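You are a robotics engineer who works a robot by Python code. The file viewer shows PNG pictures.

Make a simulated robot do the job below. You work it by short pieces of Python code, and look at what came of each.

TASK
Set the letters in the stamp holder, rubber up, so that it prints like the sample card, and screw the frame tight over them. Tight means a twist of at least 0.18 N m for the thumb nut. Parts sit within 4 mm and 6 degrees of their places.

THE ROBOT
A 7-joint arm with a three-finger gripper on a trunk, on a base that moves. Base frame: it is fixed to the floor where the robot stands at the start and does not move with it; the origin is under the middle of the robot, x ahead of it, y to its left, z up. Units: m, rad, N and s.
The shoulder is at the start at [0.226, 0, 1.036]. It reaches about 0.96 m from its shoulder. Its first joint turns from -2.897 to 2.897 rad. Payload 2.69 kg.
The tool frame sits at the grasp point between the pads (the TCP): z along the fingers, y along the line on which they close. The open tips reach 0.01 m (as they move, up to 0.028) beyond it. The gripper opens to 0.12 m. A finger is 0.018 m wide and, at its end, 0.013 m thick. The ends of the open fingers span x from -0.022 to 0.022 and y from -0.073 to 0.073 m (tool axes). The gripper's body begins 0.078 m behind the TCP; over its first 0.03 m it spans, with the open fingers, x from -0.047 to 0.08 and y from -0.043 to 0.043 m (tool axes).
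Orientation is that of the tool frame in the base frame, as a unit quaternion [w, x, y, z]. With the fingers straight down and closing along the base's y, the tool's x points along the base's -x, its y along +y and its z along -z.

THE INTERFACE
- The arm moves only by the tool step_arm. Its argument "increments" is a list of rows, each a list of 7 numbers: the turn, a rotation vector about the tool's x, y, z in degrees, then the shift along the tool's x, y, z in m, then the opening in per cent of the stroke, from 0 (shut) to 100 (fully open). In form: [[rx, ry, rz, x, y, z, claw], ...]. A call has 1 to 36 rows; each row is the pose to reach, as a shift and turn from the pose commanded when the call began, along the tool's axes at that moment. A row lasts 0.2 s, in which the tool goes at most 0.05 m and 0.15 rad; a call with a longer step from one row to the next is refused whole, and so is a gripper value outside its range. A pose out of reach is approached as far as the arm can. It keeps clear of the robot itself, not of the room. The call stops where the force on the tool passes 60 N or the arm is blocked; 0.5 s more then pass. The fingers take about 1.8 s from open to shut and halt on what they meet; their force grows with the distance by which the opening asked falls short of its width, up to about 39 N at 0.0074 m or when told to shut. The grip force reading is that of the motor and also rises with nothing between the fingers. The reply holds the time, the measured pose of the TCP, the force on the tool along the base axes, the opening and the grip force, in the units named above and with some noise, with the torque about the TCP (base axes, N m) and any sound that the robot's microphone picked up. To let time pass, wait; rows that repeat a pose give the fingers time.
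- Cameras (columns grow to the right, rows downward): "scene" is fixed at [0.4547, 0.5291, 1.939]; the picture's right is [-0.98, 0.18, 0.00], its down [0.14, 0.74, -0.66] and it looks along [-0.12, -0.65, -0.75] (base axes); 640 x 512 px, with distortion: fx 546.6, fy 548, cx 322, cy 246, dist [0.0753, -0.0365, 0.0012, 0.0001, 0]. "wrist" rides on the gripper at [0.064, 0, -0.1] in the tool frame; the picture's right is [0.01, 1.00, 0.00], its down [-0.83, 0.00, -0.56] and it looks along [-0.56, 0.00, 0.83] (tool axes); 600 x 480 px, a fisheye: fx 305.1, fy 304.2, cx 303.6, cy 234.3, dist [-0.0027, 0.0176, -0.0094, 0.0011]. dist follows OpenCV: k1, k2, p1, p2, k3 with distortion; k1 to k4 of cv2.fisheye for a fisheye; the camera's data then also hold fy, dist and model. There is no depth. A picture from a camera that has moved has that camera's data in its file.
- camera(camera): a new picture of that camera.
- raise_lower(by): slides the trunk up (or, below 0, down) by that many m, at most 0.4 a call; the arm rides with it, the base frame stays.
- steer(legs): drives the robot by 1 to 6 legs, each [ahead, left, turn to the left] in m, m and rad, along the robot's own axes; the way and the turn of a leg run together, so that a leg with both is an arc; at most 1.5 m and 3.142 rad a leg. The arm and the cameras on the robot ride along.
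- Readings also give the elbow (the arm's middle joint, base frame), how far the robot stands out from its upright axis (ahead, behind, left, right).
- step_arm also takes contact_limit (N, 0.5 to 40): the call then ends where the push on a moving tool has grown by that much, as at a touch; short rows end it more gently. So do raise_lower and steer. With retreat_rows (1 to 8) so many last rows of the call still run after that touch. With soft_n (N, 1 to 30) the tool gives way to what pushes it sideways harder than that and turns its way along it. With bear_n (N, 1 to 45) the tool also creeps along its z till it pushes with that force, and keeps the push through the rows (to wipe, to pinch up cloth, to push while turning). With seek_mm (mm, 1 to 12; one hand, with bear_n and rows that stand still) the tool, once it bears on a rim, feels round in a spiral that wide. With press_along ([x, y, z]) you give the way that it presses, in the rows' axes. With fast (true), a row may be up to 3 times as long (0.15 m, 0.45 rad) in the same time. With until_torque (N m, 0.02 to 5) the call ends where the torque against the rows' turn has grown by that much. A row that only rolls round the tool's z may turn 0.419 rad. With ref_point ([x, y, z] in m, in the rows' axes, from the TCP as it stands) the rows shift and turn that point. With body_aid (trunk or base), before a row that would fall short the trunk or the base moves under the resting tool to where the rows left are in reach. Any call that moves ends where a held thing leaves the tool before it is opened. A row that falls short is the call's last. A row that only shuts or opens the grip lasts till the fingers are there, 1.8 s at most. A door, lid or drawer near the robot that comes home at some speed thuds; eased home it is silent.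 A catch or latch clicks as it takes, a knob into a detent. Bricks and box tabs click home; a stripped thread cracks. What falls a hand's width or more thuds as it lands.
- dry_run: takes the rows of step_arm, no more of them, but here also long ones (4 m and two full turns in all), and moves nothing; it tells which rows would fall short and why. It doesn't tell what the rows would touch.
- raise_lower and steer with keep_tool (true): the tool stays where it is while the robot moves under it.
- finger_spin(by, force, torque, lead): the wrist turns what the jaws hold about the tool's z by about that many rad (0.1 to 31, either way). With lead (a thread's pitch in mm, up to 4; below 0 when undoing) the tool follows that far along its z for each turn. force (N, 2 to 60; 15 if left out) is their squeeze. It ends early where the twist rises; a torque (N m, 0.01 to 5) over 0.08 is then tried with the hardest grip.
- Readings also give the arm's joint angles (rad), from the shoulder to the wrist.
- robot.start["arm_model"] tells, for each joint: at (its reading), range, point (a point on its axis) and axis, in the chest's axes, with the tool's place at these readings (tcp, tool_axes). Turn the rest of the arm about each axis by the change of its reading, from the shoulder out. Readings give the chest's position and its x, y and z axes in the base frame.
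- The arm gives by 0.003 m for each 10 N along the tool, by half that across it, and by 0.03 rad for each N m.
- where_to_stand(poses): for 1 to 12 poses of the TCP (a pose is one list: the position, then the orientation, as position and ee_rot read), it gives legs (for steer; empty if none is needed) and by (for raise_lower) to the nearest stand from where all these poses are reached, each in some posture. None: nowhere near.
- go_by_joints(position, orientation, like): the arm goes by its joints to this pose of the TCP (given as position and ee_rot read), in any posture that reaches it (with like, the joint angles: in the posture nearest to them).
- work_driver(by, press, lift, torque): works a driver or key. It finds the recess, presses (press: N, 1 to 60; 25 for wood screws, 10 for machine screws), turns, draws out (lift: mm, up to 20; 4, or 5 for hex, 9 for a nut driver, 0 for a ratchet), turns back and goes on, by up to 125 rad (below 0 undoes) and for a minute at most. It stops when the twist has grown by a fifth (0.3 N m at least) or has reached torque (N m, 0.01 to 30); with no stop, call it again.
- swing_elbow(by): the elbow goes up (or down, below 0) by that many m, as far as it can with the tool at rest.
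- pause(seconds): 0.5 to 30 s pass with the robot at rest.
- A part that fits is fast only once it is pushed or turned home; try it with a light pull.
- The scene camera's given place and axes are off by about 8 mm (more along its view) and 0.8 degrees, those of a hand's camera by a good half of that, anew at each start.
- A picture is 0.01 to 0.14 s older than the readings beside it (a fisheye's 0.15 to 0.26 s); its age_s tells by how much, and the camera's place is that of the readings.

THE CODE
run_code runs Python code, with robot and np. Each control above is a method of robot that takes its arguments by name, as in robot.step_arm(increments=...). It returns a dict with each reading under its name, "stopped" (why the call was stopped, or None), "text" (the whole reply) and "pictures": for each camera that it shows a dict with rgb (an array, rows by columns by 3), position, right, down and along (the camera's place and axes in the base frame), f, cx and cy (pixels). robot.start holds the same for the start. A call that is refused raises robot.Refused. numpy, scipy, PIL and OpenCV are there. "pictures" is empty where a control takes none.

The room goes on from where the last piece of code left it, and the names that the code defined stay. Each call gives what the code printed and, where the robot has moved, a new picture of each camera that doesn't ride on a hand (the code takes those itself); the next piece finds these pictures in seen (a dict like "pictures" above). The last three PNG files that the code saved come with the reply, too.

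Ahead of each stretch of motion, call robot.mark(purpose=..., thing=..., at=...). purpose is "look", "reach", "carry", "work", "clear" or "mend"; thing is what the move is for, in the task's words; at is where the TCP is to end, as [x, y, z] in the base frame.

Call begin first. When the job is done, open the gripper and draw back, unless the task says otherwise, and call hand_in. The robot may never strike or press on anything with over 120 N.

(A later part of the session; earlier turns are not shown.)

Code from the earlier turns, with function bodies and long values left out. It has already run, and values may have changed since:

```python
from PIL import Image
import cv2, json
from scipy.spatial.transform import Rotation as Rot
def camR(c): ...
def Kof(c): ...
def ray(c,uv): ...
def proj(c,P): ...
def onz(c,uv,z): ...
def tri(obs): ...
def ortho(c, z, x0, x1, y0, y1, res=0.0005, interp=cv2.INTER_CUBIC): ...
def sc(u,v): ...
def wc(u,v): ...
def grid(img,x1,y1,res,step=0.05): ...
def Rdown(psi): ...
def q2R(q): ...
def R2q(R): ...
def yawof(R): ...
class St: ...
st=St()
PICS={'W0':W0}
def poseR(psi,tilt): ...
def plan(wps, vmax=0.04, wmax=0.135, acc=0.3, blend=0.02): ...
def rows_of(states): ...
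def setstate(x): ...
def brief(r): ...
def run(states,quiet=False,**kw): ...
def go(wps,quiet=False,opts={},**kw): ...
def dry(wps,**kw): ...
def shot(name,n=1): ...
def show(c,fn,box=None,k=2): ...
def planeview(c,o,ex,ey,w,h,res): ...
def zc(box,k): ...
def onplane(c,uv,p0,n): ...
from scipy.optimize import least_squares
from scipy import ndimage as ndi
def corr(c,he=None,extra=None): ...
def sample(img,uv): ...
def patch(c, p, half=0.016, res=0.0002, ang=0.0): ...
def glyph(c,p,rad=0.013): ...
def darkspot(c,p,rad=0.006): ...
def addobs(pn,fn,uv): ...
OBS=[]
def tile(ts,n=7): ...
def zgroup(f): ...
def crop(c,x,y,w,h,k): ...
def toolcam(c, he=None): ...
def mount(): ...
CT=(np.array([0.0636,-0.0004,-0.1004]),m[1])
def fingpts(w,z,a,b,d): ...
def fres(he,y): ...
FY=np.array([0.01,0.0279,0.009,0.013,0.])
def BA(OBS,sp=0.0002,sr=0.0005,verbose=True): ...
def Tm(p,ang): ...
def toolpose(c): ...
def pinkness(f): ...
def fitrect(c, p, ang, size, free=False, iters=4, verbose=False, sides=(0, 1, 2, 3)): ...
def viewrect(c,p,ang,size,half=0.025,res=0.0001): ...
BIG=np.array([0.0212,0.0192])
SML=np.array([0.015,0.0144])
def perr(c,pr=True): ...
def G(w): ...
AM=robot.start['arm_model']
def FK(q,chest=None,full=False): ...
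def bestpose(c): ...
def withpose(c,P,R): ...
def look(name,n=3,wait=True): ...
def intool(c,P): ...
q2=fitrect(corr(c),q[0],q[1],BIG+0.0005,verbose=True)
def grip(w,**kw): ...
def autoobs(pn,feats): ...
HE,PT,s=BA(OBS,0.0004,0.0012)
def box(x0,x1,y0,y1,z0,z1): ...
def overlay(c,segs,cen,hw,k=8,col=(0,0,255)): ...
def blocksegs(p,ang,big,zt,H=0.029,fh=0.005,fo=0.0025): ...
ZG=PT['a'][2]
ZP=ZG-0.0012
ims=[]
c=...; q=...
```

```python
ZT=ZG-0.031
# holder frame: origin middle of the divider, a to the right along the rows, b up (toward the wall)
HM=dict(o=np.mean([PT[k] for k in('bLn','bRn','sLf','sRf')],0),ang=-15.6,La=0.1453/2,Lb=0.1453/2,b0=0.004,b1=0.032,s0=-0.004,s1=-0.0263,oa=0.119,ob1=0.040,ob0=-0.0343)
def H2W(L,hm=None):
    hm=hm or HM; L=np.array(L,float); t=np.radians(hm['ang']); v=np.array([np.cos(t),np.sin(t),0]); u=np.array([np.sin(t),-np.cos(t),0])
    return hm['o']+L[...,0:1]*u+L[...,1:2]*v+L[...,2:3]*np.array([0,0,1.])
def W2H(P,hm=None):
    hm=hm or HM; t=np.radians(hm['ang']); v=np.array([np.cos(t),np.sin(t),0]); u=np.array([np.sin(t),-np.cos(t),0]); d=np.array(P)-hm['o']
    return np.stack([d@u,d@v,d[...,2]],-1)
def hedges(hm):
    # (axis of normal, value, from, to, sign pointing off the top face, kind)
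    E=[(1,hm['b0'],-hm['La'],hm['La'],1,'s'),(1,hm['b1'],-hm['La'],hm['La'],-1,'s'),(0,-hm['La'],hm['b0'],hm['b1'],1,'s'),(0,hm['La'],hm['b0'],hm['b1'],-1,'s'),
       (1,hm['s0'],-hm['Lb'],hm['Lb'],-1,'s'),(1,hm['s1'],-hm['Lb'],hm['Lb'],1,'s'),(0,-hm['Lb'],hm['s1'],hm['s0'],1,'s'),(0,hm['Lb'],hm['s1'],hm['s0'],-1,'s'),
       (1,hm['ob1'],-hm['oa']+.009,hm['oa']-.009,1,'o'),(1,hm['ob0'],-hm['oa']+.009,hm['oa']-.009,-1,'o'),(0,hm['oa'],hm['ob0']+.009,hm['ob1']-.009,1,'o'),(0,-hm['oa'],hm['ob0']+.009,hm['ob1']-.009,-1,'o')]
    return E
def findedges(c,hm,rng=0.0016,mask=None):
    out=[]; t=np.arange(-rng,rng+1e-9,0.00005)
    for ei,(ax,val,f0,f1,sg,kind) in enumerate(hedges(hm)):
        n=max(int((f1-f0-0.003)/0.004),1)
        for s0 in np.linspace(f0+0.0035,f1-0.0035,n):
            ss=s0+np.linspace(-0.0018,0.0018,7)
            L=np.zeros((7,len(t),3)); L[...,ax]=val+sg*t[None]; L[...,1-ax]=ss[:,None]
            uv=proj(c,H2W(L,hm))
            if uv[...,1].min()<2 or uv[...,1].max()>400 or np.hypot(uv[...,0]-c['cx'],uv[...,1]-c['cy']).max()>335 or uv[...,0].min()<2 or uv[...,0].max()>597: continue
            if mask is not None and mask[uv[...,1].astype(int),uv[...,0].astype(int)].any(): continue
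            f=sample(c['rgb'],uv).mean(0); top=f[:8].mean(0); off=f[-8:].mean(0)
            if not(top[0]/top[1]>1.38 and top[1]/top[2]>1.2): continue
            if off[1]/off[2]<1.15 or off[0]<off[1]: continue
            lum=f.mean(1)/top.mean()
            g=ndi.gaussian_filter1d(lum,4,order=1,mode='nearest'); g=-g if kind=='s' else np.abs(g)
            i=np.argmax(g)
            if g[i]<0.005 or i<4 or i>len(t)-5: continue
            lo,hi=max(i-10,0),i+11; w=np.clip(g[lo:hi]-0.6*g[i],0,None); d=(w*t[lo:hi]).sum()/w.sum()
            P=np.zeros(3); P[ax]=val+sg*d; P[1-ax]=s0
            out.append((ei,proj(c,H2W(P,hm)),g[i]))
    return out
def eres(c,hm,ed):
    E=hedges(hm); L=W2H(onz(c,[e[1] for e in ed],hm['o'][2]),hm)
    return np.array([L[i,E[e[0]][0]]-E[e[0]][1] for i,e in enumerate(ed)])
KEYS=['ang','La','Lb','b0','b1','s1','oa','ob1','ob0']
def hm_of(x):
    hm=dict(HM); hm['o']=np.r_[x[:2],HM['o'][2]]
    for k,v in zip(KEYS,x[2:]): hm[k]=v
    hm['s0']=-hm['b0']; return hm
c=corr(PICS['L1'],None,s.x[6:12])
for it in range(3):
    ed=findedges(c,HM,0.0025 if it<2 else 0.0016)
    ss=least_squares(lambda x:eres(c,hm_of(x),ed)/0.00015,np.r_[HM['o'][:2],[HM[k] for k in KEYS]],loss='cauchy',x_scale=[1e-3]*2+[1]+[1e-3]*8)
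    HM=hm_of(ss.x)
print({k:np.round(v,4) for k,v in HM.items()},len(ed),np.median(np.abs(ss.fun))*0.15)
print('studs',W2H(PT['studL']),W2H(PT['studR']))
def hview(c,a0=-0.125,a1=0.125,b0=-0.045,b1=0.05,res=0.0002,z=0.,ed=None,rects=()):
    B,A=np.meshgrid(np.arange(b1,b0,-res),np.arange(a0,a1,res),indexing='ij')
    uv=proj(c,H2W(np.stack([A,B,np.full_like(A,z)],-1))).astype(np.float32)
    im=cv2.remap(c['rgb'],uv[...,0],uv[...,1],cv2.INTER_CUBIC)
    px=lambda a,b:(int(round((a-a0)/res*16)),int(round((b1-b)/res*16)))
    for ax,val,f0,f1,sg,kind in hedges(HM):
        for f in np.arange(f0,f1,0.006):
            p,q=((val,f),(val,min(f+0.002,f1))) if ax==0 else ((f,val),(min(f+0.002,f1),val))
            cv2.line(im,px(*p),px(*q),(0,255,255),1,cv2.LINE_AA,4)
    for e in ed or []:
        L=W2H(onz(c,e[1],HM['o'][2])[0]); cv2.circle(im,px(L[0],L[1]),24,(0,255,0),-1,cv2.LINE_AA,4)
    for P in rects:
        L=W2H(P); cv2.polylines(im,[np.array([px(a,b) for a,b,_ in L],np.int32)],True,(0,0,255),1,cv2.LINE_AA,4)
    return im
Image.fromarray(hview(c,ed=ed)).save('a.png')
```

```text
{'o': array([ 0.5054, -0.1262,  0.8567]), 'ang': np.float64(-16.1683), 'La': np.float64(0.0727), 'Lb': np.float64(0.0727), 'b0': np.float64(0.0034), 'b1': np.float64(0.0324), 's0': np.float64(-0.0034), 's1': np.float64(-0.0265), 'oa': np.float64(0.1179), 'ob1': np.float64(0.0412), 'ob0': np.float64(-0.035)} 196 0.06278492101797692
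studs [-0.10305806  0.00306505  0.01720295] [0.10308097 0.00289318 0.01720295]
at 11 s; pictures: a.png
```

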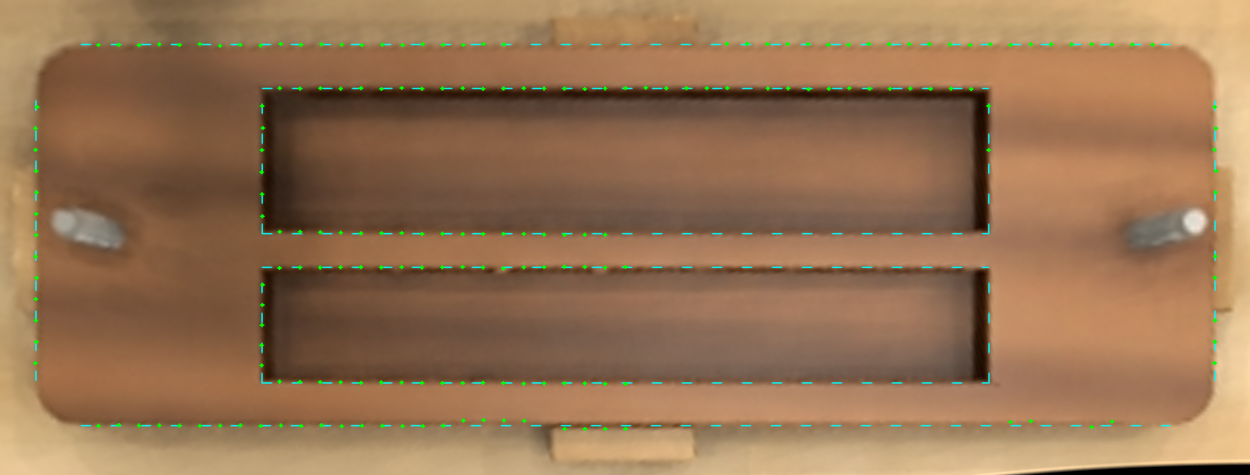

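```python
fo=(PT['holeL']+PT['holeR'])/2; dv=PT['holeR']-PT['holeL']; fang=np.degrees(np.arctan2(dv[1],dv[0]))+90
print(fo,fang,np.linalg.norm(dv))
def gview(c,o,ang,a0,a1,b0,b1,res,z=0.):
    hm=dict(o=np.array(o),ang=ang)
    B,A=np.meshgrid(np.arange(b1,b0,-res),np.arange(a0,a1,res),indexing='ij')
    uv=proj(c,H2W(np.stack([A,B,np.full_like(A,z)],-1),hm)).astype(np.float32)
    return cv2.remap(c['rgb'],uv[...,0],uv[...,1],cv2.INTER_CUBIC)
cg=corr(PICS['g_starL'],None,s.x[18:24])
im=gview(cg,fo,fang,-0.125,-0.035,-0.045,0.045,0.0001)
Image.fromarray(im).save('a.png')
def crossings(prof,x0,res):
    g=ndi.gaussian_filter1d(prof,3,order=1); a=np.abs(g); i=[k for k in range(1,len(a)-1) if a[k]>a[k-1] and a[k]>=a[k+1] and a[k]>0.3*a.max()]
    return [(round((x0+k*res)*1e3,1),int(np.sign(g[k]))) for k in i]
B=im[...,2].astype(float)
print('across windows',crossings(B[:,540:600].mean(1),0.045,-0.0001))
print('across tab',crossings(B[:,300:360].mean(1),0.045,-0.0001))
print('across hole',crossings(B[:,210:230].mean(1),0.045,-0.0001))
print('along window',crossings(B[250:330].mean(0),-0.125,0.0001),crossings(B[580:640].mean(0),-0.125,0.0001))
print('along hole',crossings(B[440:460].mean(0),-0.125,0.0001))
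Image.fromarray(gview(corr(PICS['L1'],None,s.x[6:12]),fo,fang,-0.125,0.125,-0.055,0.045,0.0002)).save('b.png')
```

```text
[ 0.74131576 -0.1409808   0.85448904] -15.983753209944169 0.20618665341474327
across windows [(36.0, 1), (26.8, -1), (3.1, 1), (-9.3, -1), (-26.8, 1), (-36.2, -1)]
across tab [(15.1, 1), (-15.1, -1)]
across hole [(15.1, 1), (3.5, -1), (-3.5, 1), (-15.1, -1)]
along window [(-83.2, 1), (-73.7, -1), (-67.1, 1), (-42.0, -1)] [(-83.4, 1), (-73.7, -1), (-67.1, 1), (-44.4, -1)]
along hole [(-99.6, 1), (-43.7, -1)]
at 11 s; pictures: a.png, b.png
```

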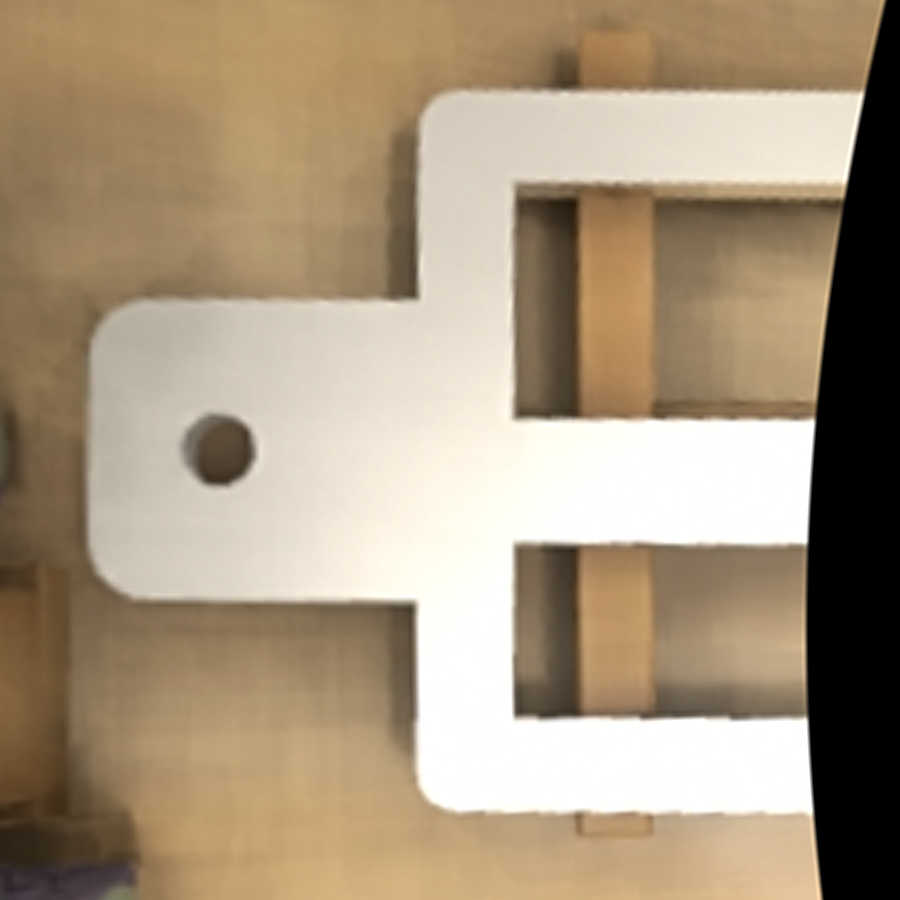

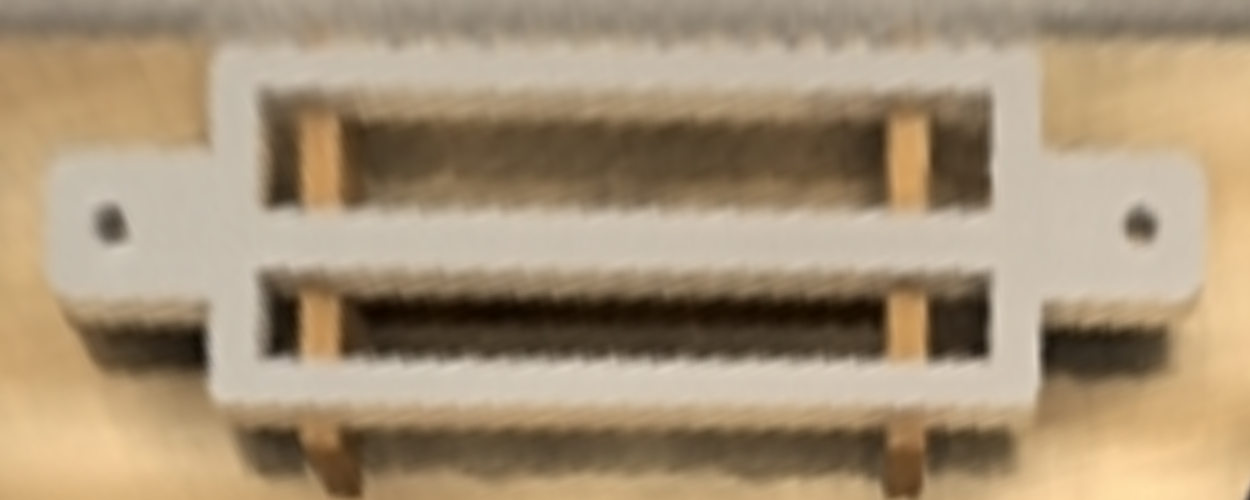

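```python
HM.update(b0=0.0035,s0=-0.0035,b1=0.0325,s1=-0.0265)
BL={ # name: x,y,up heading,big
'Y':(0.5905,0.0445,-31,1),'R1':(0.547,-0.300,168,1),'R2':(0.549,-0.358,105,1),'E':(0.686,-0.324,-40,1),'M':(0.630,-0.096,80,1),'Star2':(0.472,-0.357,-15,1),
'A':(0.709,0.035,162,1),'N':(0.618,-0.161,35,1),'p':(0.639,-0.044,83,0),'l':(0.599,-0.052,90,0),
's1':(0.544,0.066,15,0),'a':(0.807,-0.001,185,0),'m':(0.703,-0.381,-75,0),'t':(0.619,-0.250,60,0),'s2':(0.434,-0.312,75,0),'i':(0.618,-0.366,10,0),'r':(0.680,-0.413,-10,0),'h':(0.671,-0.273,45,0),'c':(0.491,-0.300,35,0)}
def clearance(states,drop,rad,skip=()):
    X=np.vstack([np.r_[st.p,st.psi,st.tilt,st.g]]+list(states)); X=np.vstack([np.linspace(a,b,6) for a,b in zip(X[:-1],X[1:])])
    worst=(1,None)
    for n,b in BL.items():
        if n in skip: continue
        d=np.hypot(X[:,0]-b[0],X[:,1]-b[1])-rad-(0.015 if b[3] else 0.012); h=X[:,2]-drop-ZG
        m=np.maximum(d,h).min()
        if m<worst[0]: worst=(round(float(m),4),n)
    return worst
PSI=HM['ang']+90
def slotpose(a,b,dz,off,drop):
    # TCP for a held block (offset off in the tool's x,y) whose foot is dz above the holder's top
    return H2W([a-off[0],b+off[1],dz+drop])
off=np.array([-0.0013,0.]); drop=0.0456
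hv=slotpose(-0.0618,0.0181,0.005,off,drop)
wp=[dict(p=[st.p[0],st.p[1],0.935],v=0.025),dict(p=[hv[0],hv[1],0.935],psi=PSI),dict(p=hv,v=0.015)]
S=plan(wp,acc=0.4); print(len(S),clearance(S,drop,0.017),hv)
robot.mark(purpose='carry',thing='big snowflake letter (left)',at=list(hv-[0,0,0.011]))
run(S); c=look('p_starL'); perr(c)
show(c,'a.png')
Image.fromarray(hview(corr(c),a1=0.03,res=0.00013)).save('b.png')
```

```text
13 (0.018, 'l') [ 0.53966903 -0.07309284  0.90734404]
t 13.5 pos [0.54, -0.0749, 0.9066] err mm [ 0.3 -1.8 -0.7] yaw 73.7 z [-0.    -0.003] F [-0.2, 0.5, -0.5] T [0.0, -0.02, -0.01] w 0.0219 gf 11.0 stop None
   q [-1.007, 1.85, 1.333, 2.358, 1.208, 1.534, 0.475] elbow [0.4399, 0.2735, 1.1416] trunk [-0.613, 0.0]
   extra {"joints allow a turn about the tool's z of": [2.618, -3.491]}
tool [ 0.5399 -0.0753  0.9072] err mm [ 0.19 -2.18 -0.17] rot err mrad [-2.6  0.2 -0.6]
at 14 s; pictures: scene, a.png, b.png
```

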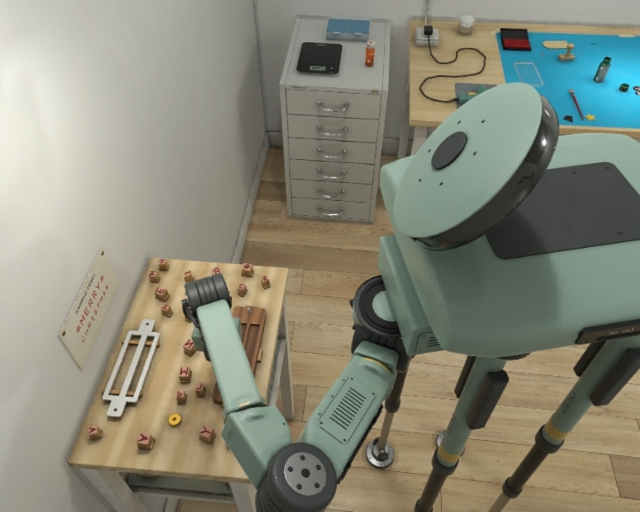

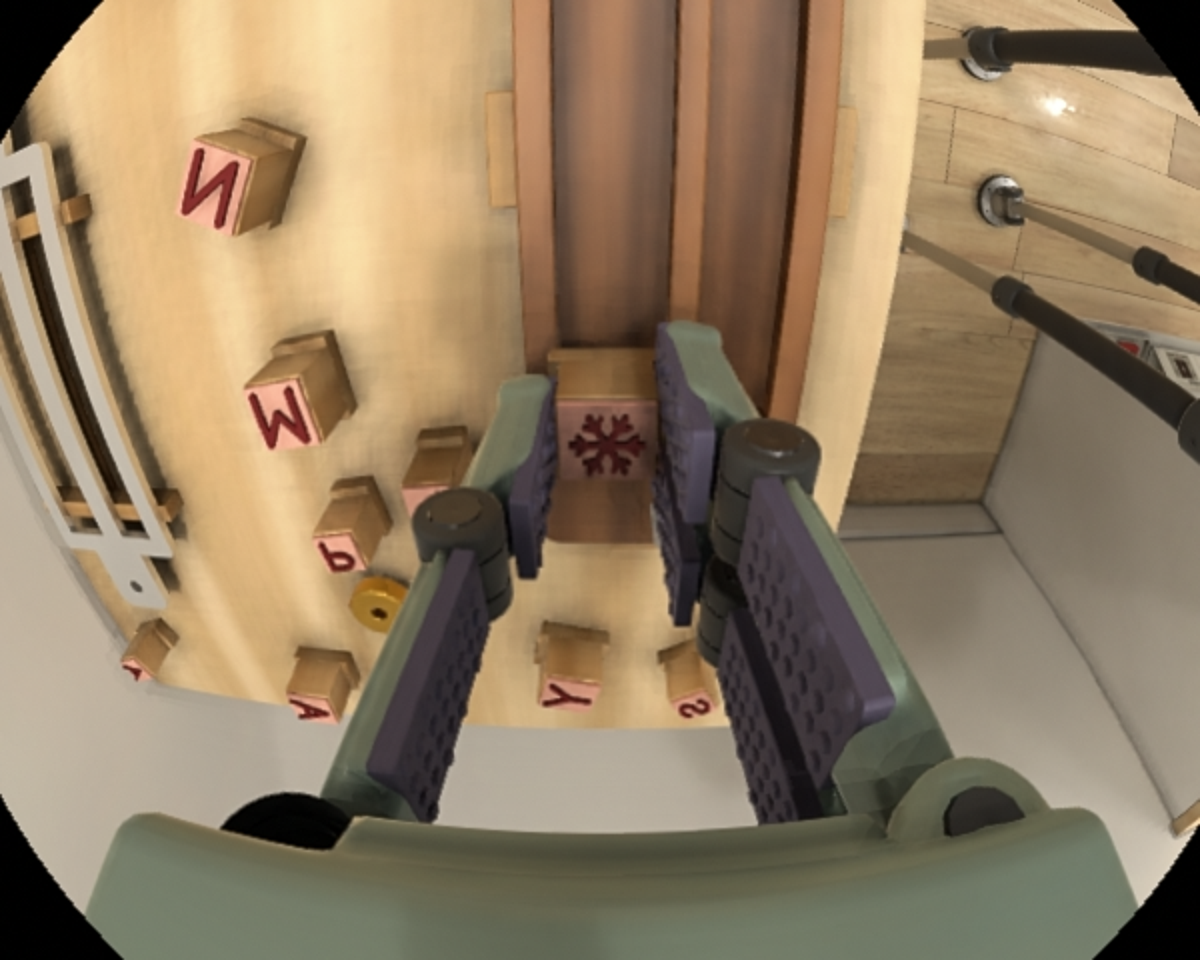

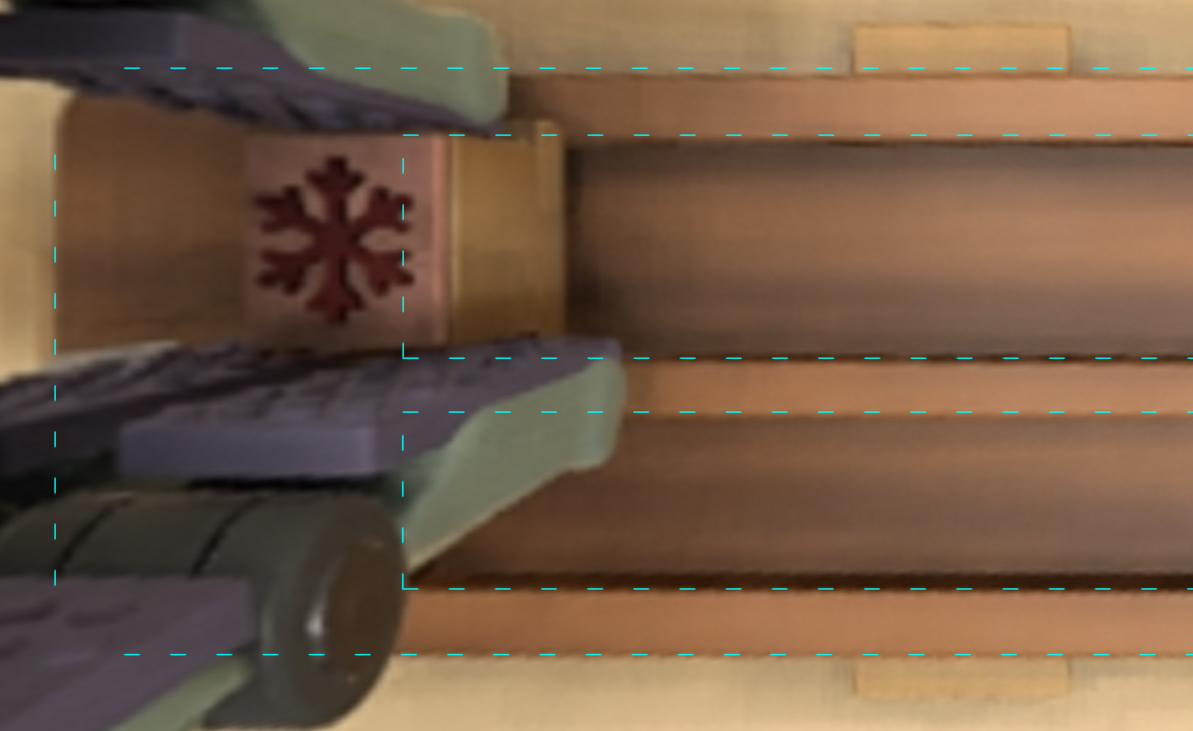

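```python
def handmask(c,w=None):
    f=c['rgb'].astype(float); m=((f[...,1]>0.97*f[...,0])|(f[...,2]>0.97*f[...,1]))
    return ndi.binary_dilation(ndi.binary_opening(m,iterations=1),iterations=2)
def blockmask(c,blocks):
    m=np.zeros(c['rgb'].shape[:2],np.uint8)
    for p,ang,big,zb in blocks:
        V=np.array([a for s_ in blocksegs(p,ang,big,zb,H=0.031,fh=0.007,fo=0.003) for a in s_])
        cv2.fillConvexPoly(m,cv2.convexHull(np.round(proj(c,V)).astype(np.int32)),1)
    return ndi.binary_dilation(m,iterations=3)
EOBS={}; EXTRA={}
def getedges(pn,blocks=(),rng=0.0016):
    c=corr(PICS[pn],None,EXTRA.get(pn)); EOBS[pn]=findedges(c,HM,rng,handmask(c)|blockmask(c,blocks)); return EOBS[pn]
def BA2(sp=0.0004,sr=0.0012,pics=None):
    global HE,HM,PT,ZG
    from collections import Counter
    OO=[o for o in OBS if pics is None or o[0] in pics]
    cnt=Counter(f for _,f,_ in OO); O=[o for o in OO if cnt[o[1]]>=2 and zgroup(o[1])!='holder']
    EO={k:v for k,v in EOBS.items() if pics is None or k in pics}
    fs=sorted({f for _,f,_ in O}); pn=sorted({p for p,_,_ in O}|set(EO)); gs=sorted({zgroup(f) for f in fs})
    z0={'hole':.8545,'nut':.85,'stud':.874,'glyph':.8678}
    x0=np.r_[HE,np.ravel([EXTRA.get(p,np.zeros(6)) for p in pn]),[z0[g] for g in gs],np.ravel([np.mean([onz(corr(PICS[p]),uv,z0[zgroup(f)])[0,:2] for p,ff,uv in O if ff==f],0) for f in fs]),HM['o'][2],HM['o'][:2],[HM[k] for k in KEYS],FY]
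    n1=6+6*len(pn); n2=n1+len(gs); n3=n2+2*len(fs); x0[n3+3]*=1e-3
    def pt(x,f): i=fs.index(f); return np.r_[x[n2+2*i:n2+2*i+2],x[n1+gs.index(zgroup(f))]]
    def hmx(x):
        y=x[n3+1:-5].copy(); y[2]*=1e3; hm=hm_of(y); hm['o'][2]=x[n3]; return hm
    def res(x):
        out=[x[:3]/0.004,x[3:6]/0.007,fres(x[:6],x[-5:])]; hm=hmx(x)
        for i,p in enumerate(pn):
            e=x[6+6*i:12+6*i]; out.append(np.r_[e[:3]/sp,e[3:]/sr]); c=corr(PICS[p],x[:6],e)
            o=[(f,uv) for pp,f,uv in O if pp==p]
            if o: out.append(((proj(c,[pt(x,f) for f,_ in o])-np.array([uv for _,uv in o]))/0.35).ravel())
            if p in EO: out.append(eres(c,hm,EO[p])/0.0004)
        return np.concatenate(out)
    s=least_squares(res,x0,loss='soft_l1',f_scale=1.5,x_scale=1e-3,max_nfev=25)
    sd=np.sqrt(np.diag(np.linalg.pinv(s.jac.T@s.jac)))
    HE=s.x[:6].copy(); HM=hmx(s.x); PT.update({f:pt(s.x,f) for f in fs}); ZG=s.x[n1+gs.index('glyph')]
    for i,p in enumerate(pn): EXTRA[p]=s.x[6+6*i:12+6*i].copy()
    print('HE',np.round(HE*1e3,2),'sd',np.round(sd[:6]*1e3,2),'rms %.2f'%np.sqrt(np.mean(s.fun**2)),'fing',np.round(s.x[-5:]*1e3,2))
    print({g:float(round(s.x[n1+i],4)) for i,g in enumerate(gs)},{k:np.round(v,4).tolist() for k,v in HM.items()})
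    for p in pn: print(' ',p,np.round(EXTRA[p]*1e3,2))
def cam(pn): return corr(PICS[pn],None,EXTRA.get(pn))
def tool(pn):
    c=PICS[pn]; e=EXTRA.get(pn,np.zeros(6)); tp,tR=toolpose(c); cp=corr(c)['position']; dR=Rot.from_rotvec(e[3:])
    return cp+e[:3]+dR.apply(tp-cp),dR*tR
PT['M']=glyph(cam('L1'),[0.631,-0.095,ZG],0.014); 
autoobs('p_starL',['N','M','p','Y','s1','holeL'])
EXTRA['L1']=s.x[6:12]
held=lambda pn:[(tool(pn)[0],HM['ang'],1,tool(pn)[0][2]-drop)]
getedges('L1'); getedges('W0',rng=0.0025); getedges('p_starL',held('p_starL'))
print({k:len(v) for k,v in EOBS.items()}); EOBS.pop('W0')
BA2()
getedges('L1'); getedges('p_starL',held('p_starL')); BA2()
c=cam('p_starL'); print(W2H(tool('p_starL')[0]))
Image.fromarray(hview(c,a1=0.03,res=0.00013,ed=EOBS['p_starL'])).save('b.png')
show(c,'a.png',(255,150,355,260),10)
```

```text
{'L1': 196, 'W0': 231, 'p_starL': 107}
HE [-0.02 -5.49  1.09 -1.6   1.92  3.6 ] sd [0.25 0.45 0.79 1.39 1.48 1.35] rms 0.53 fing [ 9.91 27.86  8.99 13.16  0.16]
{'glyph': 0.8681, 'hole': 0.8546, 'nut': 0.8501, 'stud': 0.874} {'o': [0.5053, -0.1258, 0.8574], 'ang': -16.2412, 'La': 0.0723, 'Lb': 0.0723, 'b0': 0.0034, 'b1': 0.0323, 's0': -0.0034, 's1': -0.0263, 'oa': 0.1173, 'ob1': 0.0409, 'ob0': -0.0349}
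  L1 [-0.06  0.58 -0.24  1.34  0.16 -0.51]
  W0 [ 0.01 -0.07  0.24 -0.92 -0.1   0.53]
  g_starL [ 0.11 -0.42 -0.26 -0.25 -0.47  1.17]
  h_starL [-0.24  0.1   0.13  0.34  0.81 -0.64]
  p_starL [ 0.17 -0.1   0.11 -0.12 -0.21  0.04]
HE [ 0.   -5.49  1.1  -1.68  1.77  3.52] sd [0.25 0.45 0.79 1.39 1.48 1.35] rms 0.52 fing [ 9.91 27.85  8.99 13.16  0.15]
{'glyph': 0.8681, 'hole': 0.8546, 'nut': 0.8501, 'stud': 0.874} {'o': [0.5053, -0.1258, 0.8574], 'ang': -16.2259, 'La': 0.0723, 'Lb': 0.0723, 'b0': 0.0034, 'b1': 0.0323, 's0': -0.0034, 's1': -0.0263, 'oa': 0.1173, 'ob1': 0.041, 'ob0': -0.0349}
  L1 [-0.05  0.56 -0.21  1.34  0.2  -0.34]
  W0 [ 0.01 -0.07  0.22 -0.88 -0.06  0.58]
  g_starL [ 0.12 -0.43 -0.25 -0.24 -0.46  1.16]
  h_starL [-0.24  0.1   0.15  0.33  0.82 -0.63]
  p_starL [ 0.15 -0.09  0.08 -0.05 -0.28 -0.14]
[-0.05816661  0.01925863  0.04981633]
at 14 s; pictures: b.png, a.png
```

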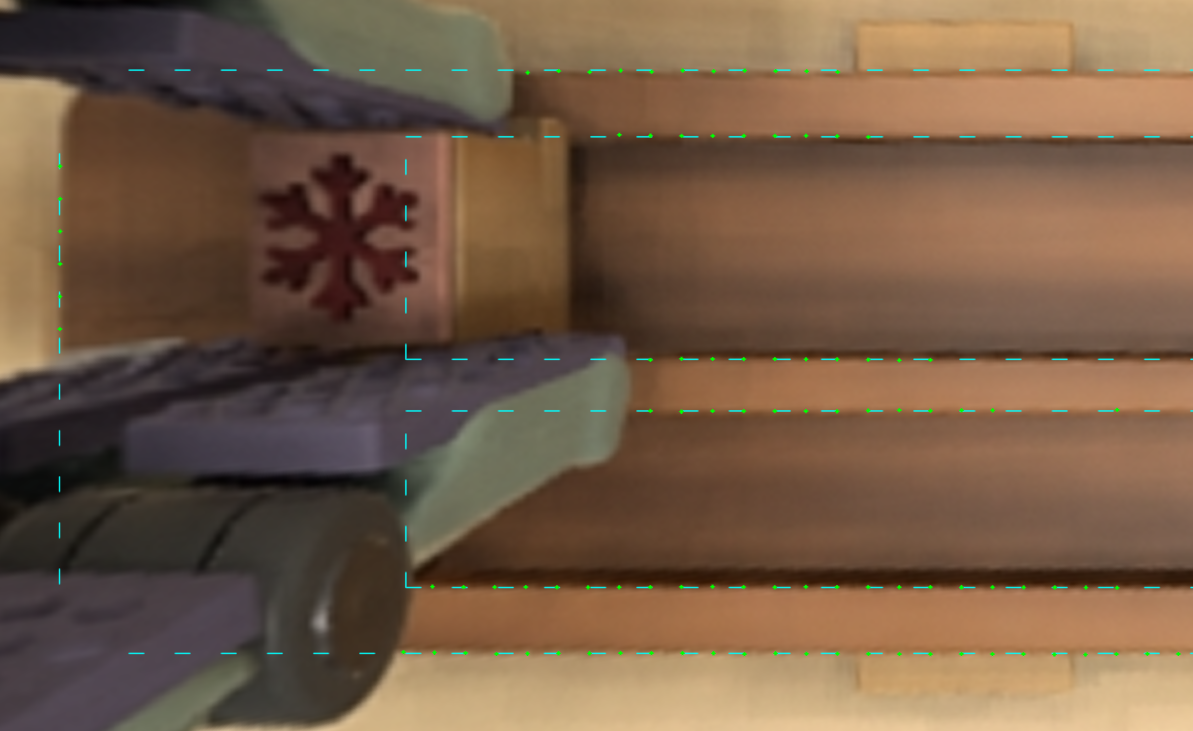

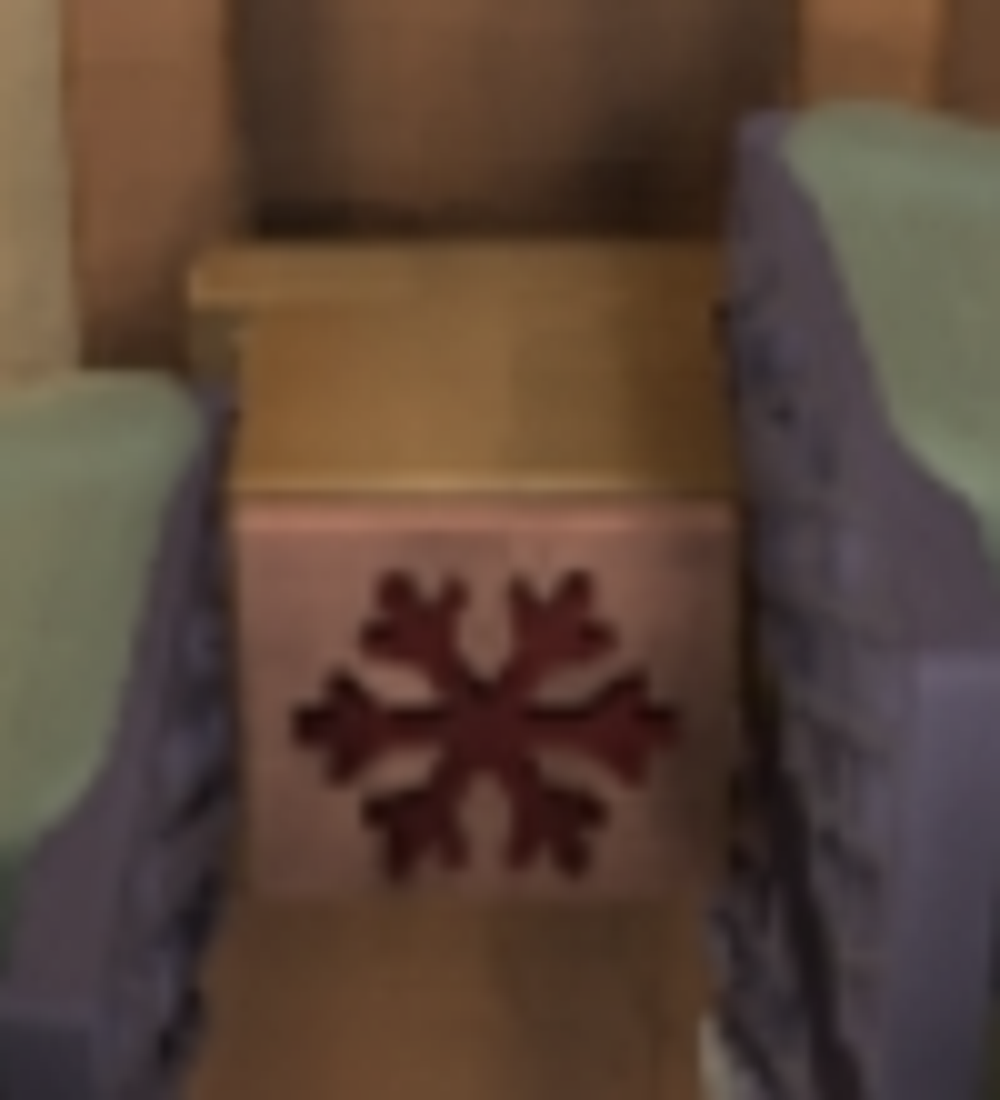

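```python
tc=toolcam(PICS['p_starL']); z10=zc((255,150),10)
def tz(uv,z): return np.round(onplane(tc,uv,[0,0,z],[0,0,1])[0]*1e3,2)
def tx(uv,x): return np.round(onplane(tc,uv,[x,0,0],[1,0,0])[0]*1e3,2)
print('bottom edge',tz(z10(470,243),0.0453),'foot L bot',tz(z10(195,252),0.0453))
for n,uv in [('foot L top',(188,305)),('body L at foot',(245,305)),('body R at foot',(712,303)),('wood top L',(232,490)),('wood top R',(742,490)),('pink top',(490,527)),('bottom',(470,243))]: print(n,tx(z10(*uv),0.0087))
print('pink near',tz(z10(490,527),0.0158),'far',tz(z10(480,900),0.0158),'glyph',tz(z10(487,728),0.0148))
# small block foot from the side views
for pn,nm,a,big in [('p_starL','M',80,1),('p_starL','N',35,1),('p_starL','p',83,0),('h_starL','a',5,0),('h_starL','A',-18,1),('p_starL','Y',-31,1)]:
    c=cam(pn); q=fitrect(c,[*BL[nm][:2],ZG-0.0017],a,(BIG if big else SML)+0.0005,verbose=True)
    ims.append(overlay(c,blocksegs(q[0],q[1],big,ZG-0.031,H=0.0285,fh=0.007,fo=0.003),q[0]-[0,0,0.015],40,5))
Image.fromarray(tile(ims[-6:],3)).save('a.png')
```

```text
bottom edge [ 8.66 -0.7  45.3 ] foot L bot [  8.24 -14.49  45.3 ]
foot L top [  8.7  -14.18  37.59]
body L at foot [  8.7  -11.43  37.53]
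body R at foot [ 8.7  10.91 37.84]
wood top L [  8.7  -10.68  18.05]
wood top R [ 8.7  10.85 18.12]
pink top [ 8.7   0.19 14.66]
bottom [ 8.7  -0.7  45.21]
pink near [ 8.1  0.2 15.8] far [-10.85  -0.18  15.8 ] glyph [-1.14  0.1  14.8 ]
rect [ 0.6299 -0.0945  0.8664] ang 79.9 size [21.7 19.7] n 16 res mm 0.14
rect [ 0.6175 -0.1597  0.8664] ang 46.0 size [21.7 19.7] n 16 res mm 0.20
rect [ 0.639  -0.0442  0.8664] ang 81.7 size [15.5 14.9] n 16 res mm 0.35
rect [ 0.8068 -0.001   0.8664] ang 4.6 size [15.5 14.9] n 16 res mm 0.11
rect [0.7084 0.0354 0.8664] ang -18.4 size [21.7 19.7] n 16 res mm 0.10
rect [0.59   0.0452 0.8664] ang -34.1 size [21.7 19.7] n 16 res mm 0.50
at 14 s; pictures: a.png
```

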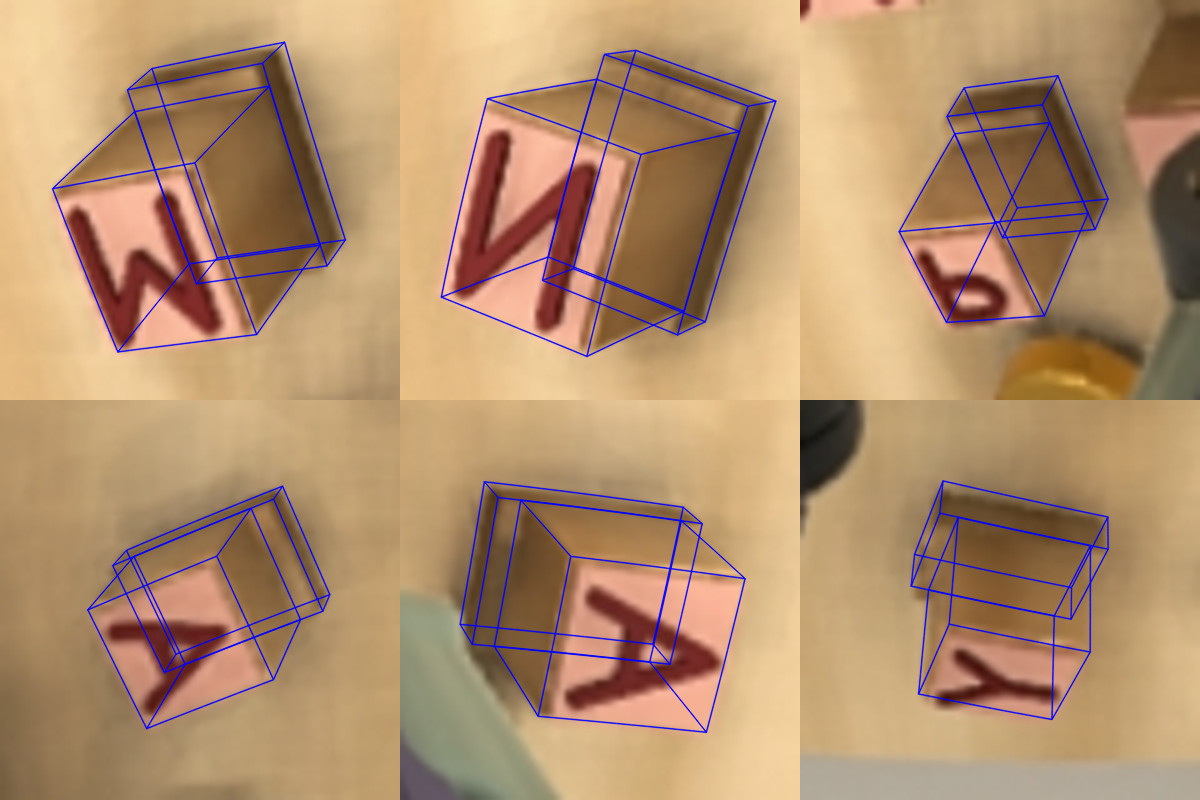

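```python
def locate(pn,blocks=(),rng=0.0016,pr=True):
    # refine this picture's pose against the holder's edges
    EXTRA[pn]=np.zeros(6)
    for it in range(2):
        ed=getedges(pn,blocks,rng)
        f=lambda e:np.r_[e[:3]/0.0005,e[3:]/0.0013,eres(corr(PICS[pn],None,e),HM,ed)/0.0003]
        s=least_squares(f,EXTRA[pn],loss='soft_l1',x_scale=1e-3); EXTRA[pn]=s.x
    from collections import Counter
    if pr: print('locate',np.round(s.x*1e3,2),'n',dict(Counter(e[0] for e in ed)),'med mm %.3f'%(np.median(np.abs(s.fun[6:]))*0.3))
def footH(pn,ft):
    tp,tR=tool(pn); return W2H(tp+tR.apply(ft)),yawof(tR)-90-HM['ang']
def dH(d): return H2W(d)-HM['o']
ft=np.array([-0.00135,-0.0002,0.0453])
f,dy=footH('p_starL',ft); print(np.round(f*1e3,2),dy)
tg=np.array([-0.0616,0.01785,0.0015])
run(plan([dict(p=st.p+dH(tg-f),psi=st.psi-dy,v=0.004)],acc=0.6)); look('p_starL2'); perr(PICS['p_starL2'])
locate('p_starL2',held('p_starL2')); f,dy=footH('p_starL2',ft); print(np.round(f*1e3,2),dy)
show(PICS['p_starL2'],'a.png',(255,150,355,260),8)
```

```text
[-59.4   19.49   4.51] 0.013869729744435233
t 14.9 pos [0.5396, -0.072, 0.9046] err mm [ 0.9 -1.5  0.3] yaw 73.9 z [ 0.001 -0.004] F [0.6, 0.5, 0.1] T [0.0, -0.02, 0.0] w 0.0219 gf 11.3 stop None
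   q [-1.016, 1.845, 1.337, 2.365, 1.215, 1.532, 0.478] elbow [0.4352, 0.2753, 1.1398] trunk [-0.613, 0.0]
   extra {"joints allow a turn about the tool's z of": [2.618, -3.491]}
tool [ 0.5395 -0.073   0.9049] err mm [ 0.78 -2.43  0.56] rot err mrad [-1.8 -0.6 -0.3]
locate [-0.25 -0.03 -0.07  0.08  0.1   0.37] n {0: 11, 1: 9, 4: 14, 5: 23, 8: 11, 9: 27, 11: 6} med mm 0.050
[-61.51  18.02   2.08] 0.05029578739310381
at 15 s; pictures: scene, a.png
```

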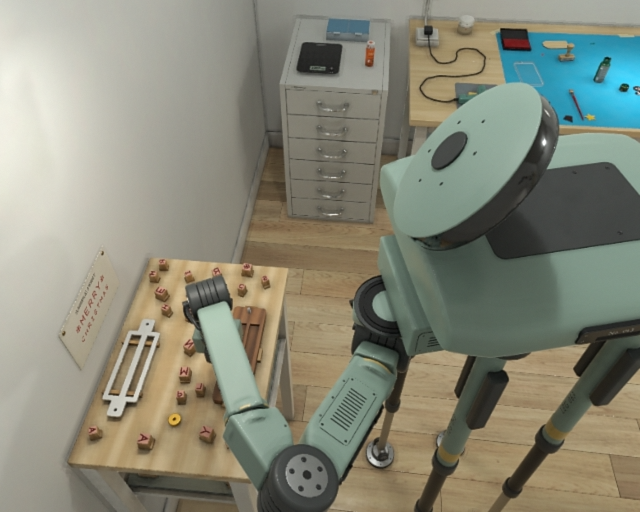

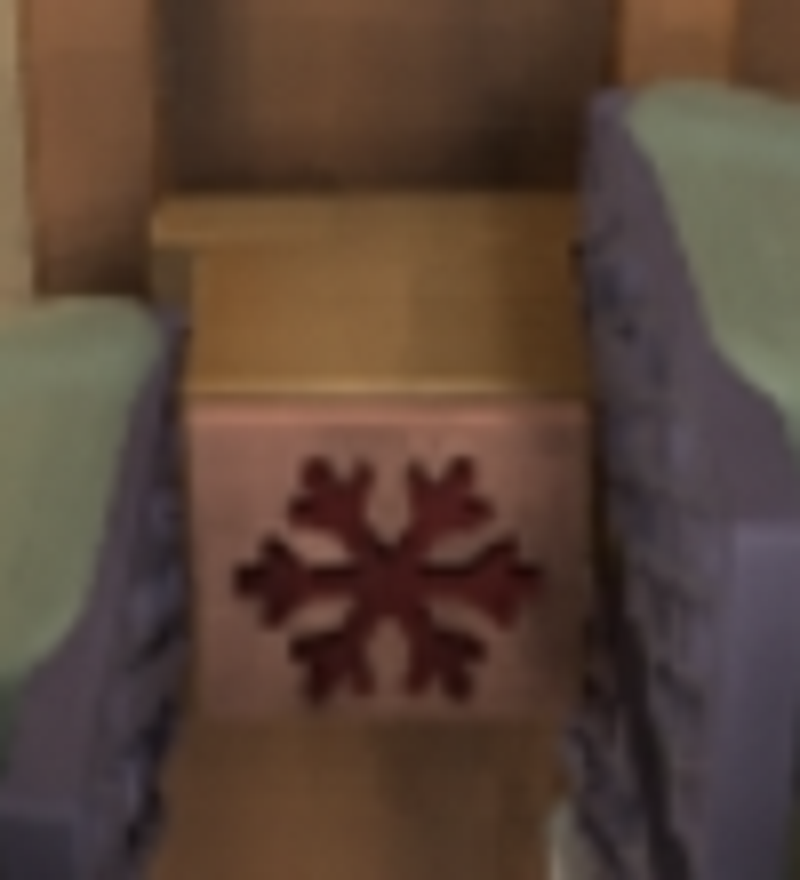

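```python
def line(dlist):
    x=np.r_[st.p,st.psi,st.tilt,st.g]; out=[]
    for d in dlist:
        y=x.copy(); y[:3]+=d; out.append(y)
    return out
lat=dH([0.0002,-0.0001,0])
p0=st.p.copy()
r=run(line([lat+[0,0,-z*1e-3] for z in(1.5,3,4.5,6,7,8,9,10,11)]),contact_limit=3.0)
c=look('p_starL3'); brief(st.last)
locate('p_starL3',held('p_starL3')); f,dy=footH('p_starL3',ft); print(np.round(f*1e3,2),dy)
show(c,'a.png',(255,150,355,260),8)
```

```text
STOPPED t: 16.9
position: [0.5373, -0.0719, 0.9009]
ee_rot: [-0.001, -0.6, 0.8, 0.0]
force: [-0.1, -0.1, -0.2]
wrist_torque: [0.01, 0.01, -0.02]
gripper_width: 0.0219
gripper_force: 10.8
joint angles: [-1.021, 1.84, 1.347, 2.372, 1.225, 1.527, 0.478]
elbow: [0.4331, 0.2763, 1.137]
joints allow a turn about the tool's z of: [2.618, -3.491]
trunk travel left (down, up): [-0.613, 0.0]
robot x, y, heading: [0.0064, 0.0007, -0.004]
stands out: [0.586, 0.306, 0.343, 0.306]
chest position: [0.1253, -0.0001, 1.0357]
chest axes: [[1.0, 0.0, 0.0], [0.0, 1.0, 0.0], [0.0, 0.0, 1.0]]
stopped in row 5: the force on the tool changed by as much as was asked; the commanded pose now lies on the row's line, as far along as the tool got
t 16.9 pos [0.5373, -0.0719, 0.9009] err mm [0. 0. 0.] yaw 73.7 z [-0.002 -0.001] F [-0.1, -0.1, -0.2] T [0.01, 0.01, -0.02] w 0.0219 gf 10.8 stop stopped in row 5: the force on the tool changed by as much as was asked; the commanded pose now lies on the row's line, as far along as the tool got
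   q [-1.021, 1.84, 1.347, 2.372, 1.225, 1.527, 0.478] elbow [0.4331, 0.2763, 1.137] trunk [-0.613, 0.0]
   extra {"joints allow a turn about the tool's z of": [2.618, -3.491], 'stopped in row 5': "the force on the tool changed by as much as was asked; the commanded pose now lies on the row's line, as far along as the tool got"}
t 17.4 pos [0.5399, -0.0716, 0.9009] err mm [2.6 0.3 0. ] yaw 73.9 z [ 0.001 -0.002] F [-0.1, 0.1, 0.9] T [0.01, -0.04, -0.01] w 0.0219 gf 11.3 stop None
   q [-1.019, 1.84, 1.349, 2.37, 1.227, 1.525, 0.48] elbow [0.4331, 0.2763, 1.137] trunk [-0.613, 0.0]
   extra {'mean force': [-0.23, -0.27, -0.11]}
locate [-0.51  0.06 -0.45 -0.    0.16 -0.11] n {0: 9, 1: 9, 4: 13, 5: 23, 8: 10, 9: 27, 11: 6} med mm 0.052
[-63.06  17.49  -2.43] 0.043373263095354275
at 17 s; pictures: scene, a.png
```

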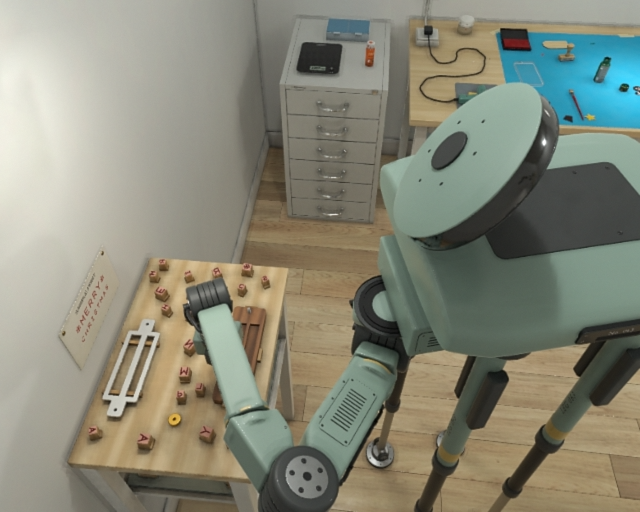

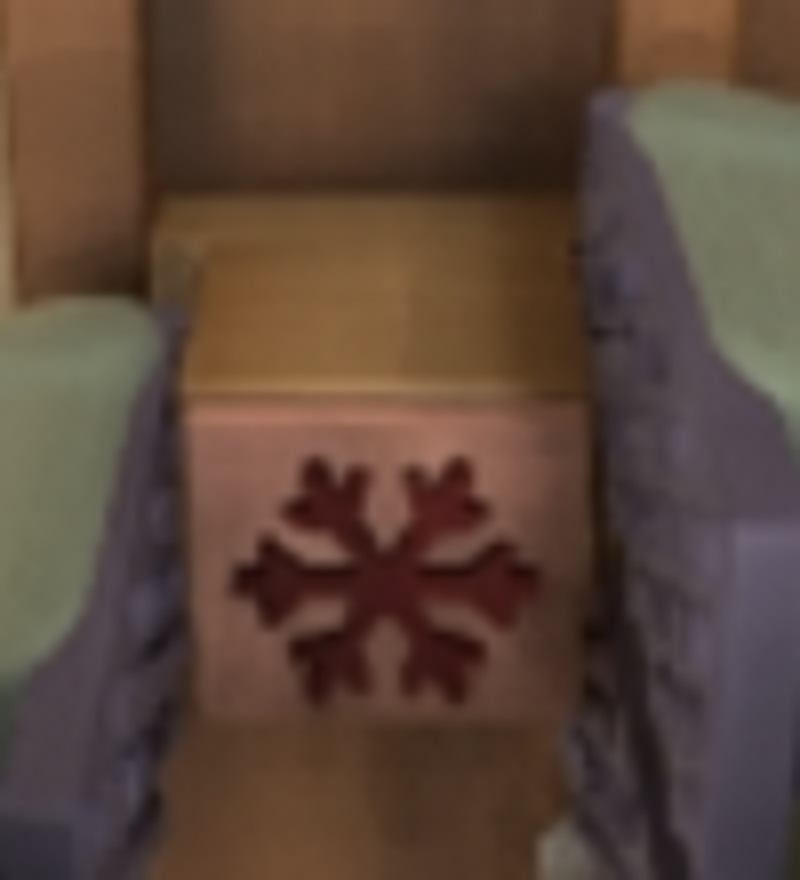

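```python
def locate(pn,blocks=(),rng=0.0016,pr=True,marks=('N','M','p','l','A','nutR','nutL','holeR','holeL')):
    EXTRA[pn]=np.zeros(6); c0=PICS[pn]; hm_=handmask(c0)
    bm=blockmask(corr(c0),blocks) if blocks else np.zeros_like(hm_)
    for it in range(2):
        ed=getedges(pn,blocks,rng); c=cam(pn); ob=[]
        for m in marks:
            if m not in PT: continue
            g=zgroup(m); rad=0.006 if g!='glyph' else (0.013 if m[0].isupper() else 0.0105)
            ring=PT[m]+rad*np.array([[np.cos(a),np.sin(a),0] for a in np.arange(0,6.28,0.3)]); uv=proj(c,np.vstack([ring,PT[m]]))
            if uv[:,1].min()<1 or uv[:,1].max()>400 or uv[:,0].min()<1 or uv[:,0].max()>598 or np.hypot(uv[:,0]-c['cx'],uv[:,1]-c['cy']).max()>330: continue
            if g!='hole' and (hm_|bm)[uv[:,1].astype(int),uv[:,0].astype(int)].any(): continue
            d=PT[m]-c['position']
            if np.hypot(*d[:2])>-d[2]*1.5: continue
            p=darkspot(c,PT[m]) if g!='glyph' else glyph(c,PT[m],rad)
            if p is not None and np.linalg.norm(p-PT[m])<0.003: ob.append((m,proj(c,p)))
        def f(e):
            cc=corr(c0,None,e); o=[e[:3]/0.0007,e[3:]/0.0015,eres(cc,HM,ed)/0.0003 if ed else []]
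            if ob: o.append(((proj(cc,[PT[m] for m,_ in ob])-np.array([uv for _,uv in ob]))/0.3).ravel())
            return np.concatenate(o)
        s=least_squares(f,EXTRA[pn],loss='soft_l1',x_scale=1e-3); EXTRA[pn]=s.x
    from collections import Counter
    if pr: print('locate',np.round(s.x*1e3,2),'n',dict(Counter(e[0] for e in ed)),'med mm %.3f'%(np.median(np.abs(s.fun[6:6+len(ed)]))*0.3),[m for m,_ in ob],np.round(s.fun[6+len(ed):]*0.3,2))
    return ob
for pn in('p_starL','p_starL2','p_starL3'):
    locate(pn,held(pn)); f,dy=footH(pn,ft); print(np.round(f*1e3,2),dy,np.round((tool(pn)[1]*Rdown(PSI).inv()).as_rotvec()*1e3,1))
Image.fromarray(np.vstack([hview(cam(pn),a1=0.03,res=0.00016) for pn in('p_starL2','p_starL3')])).save('b.png')
```

```text
locate [ 0.2  -0.13  0.09  0.12  0.02  0.15] n {0: 10, 1: 9, 4: 13, 5: 23, 8: 11, 9: 28, 11: 6} med mm 0.055 ['N', 'M', 'p', 'nutL'] [-0.07 -0.33  0.1   0.24  0.43 -0.07 -0.16 -0.52]
[-59.39  19.49   4.54] 0.03063981589175313 [-2.4  0.2 -0.5]
locate [-0.12  0.03 -0.2   0.2   1.    0.26] n {0: 11, 1: 9, 4: 14, 5: 23, 8: 11, 9: 27, 11: 6} med mm 0.058 ['N', 'M', 'p', 'nutL'] [ 0.09 -0.32  0.23  0.11  0.47  0.11 -0.17 -0.74]
[-61.59  18.01   1.94] 0.04374310112267921 [-1.6  0.4 -0.2]
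locate [-0.24  0.1  -0.62  0.3   2.17 -0.58] n {0: 9, 1: 9, 4: 13, 5: 23, 8: 10, 9: 27, 11: 6} med mm 0.065 ['N', 'M', 'p', 'nutL'] [-0.02 -0.42  0.2   0.17  0.56 -0.36 -0.09 -0.65]
[-63.13  17.49  -2.62] 0.016129732804209596 [-1.5  1.4 -0.7]
at 17 s; pictures: b.png
```

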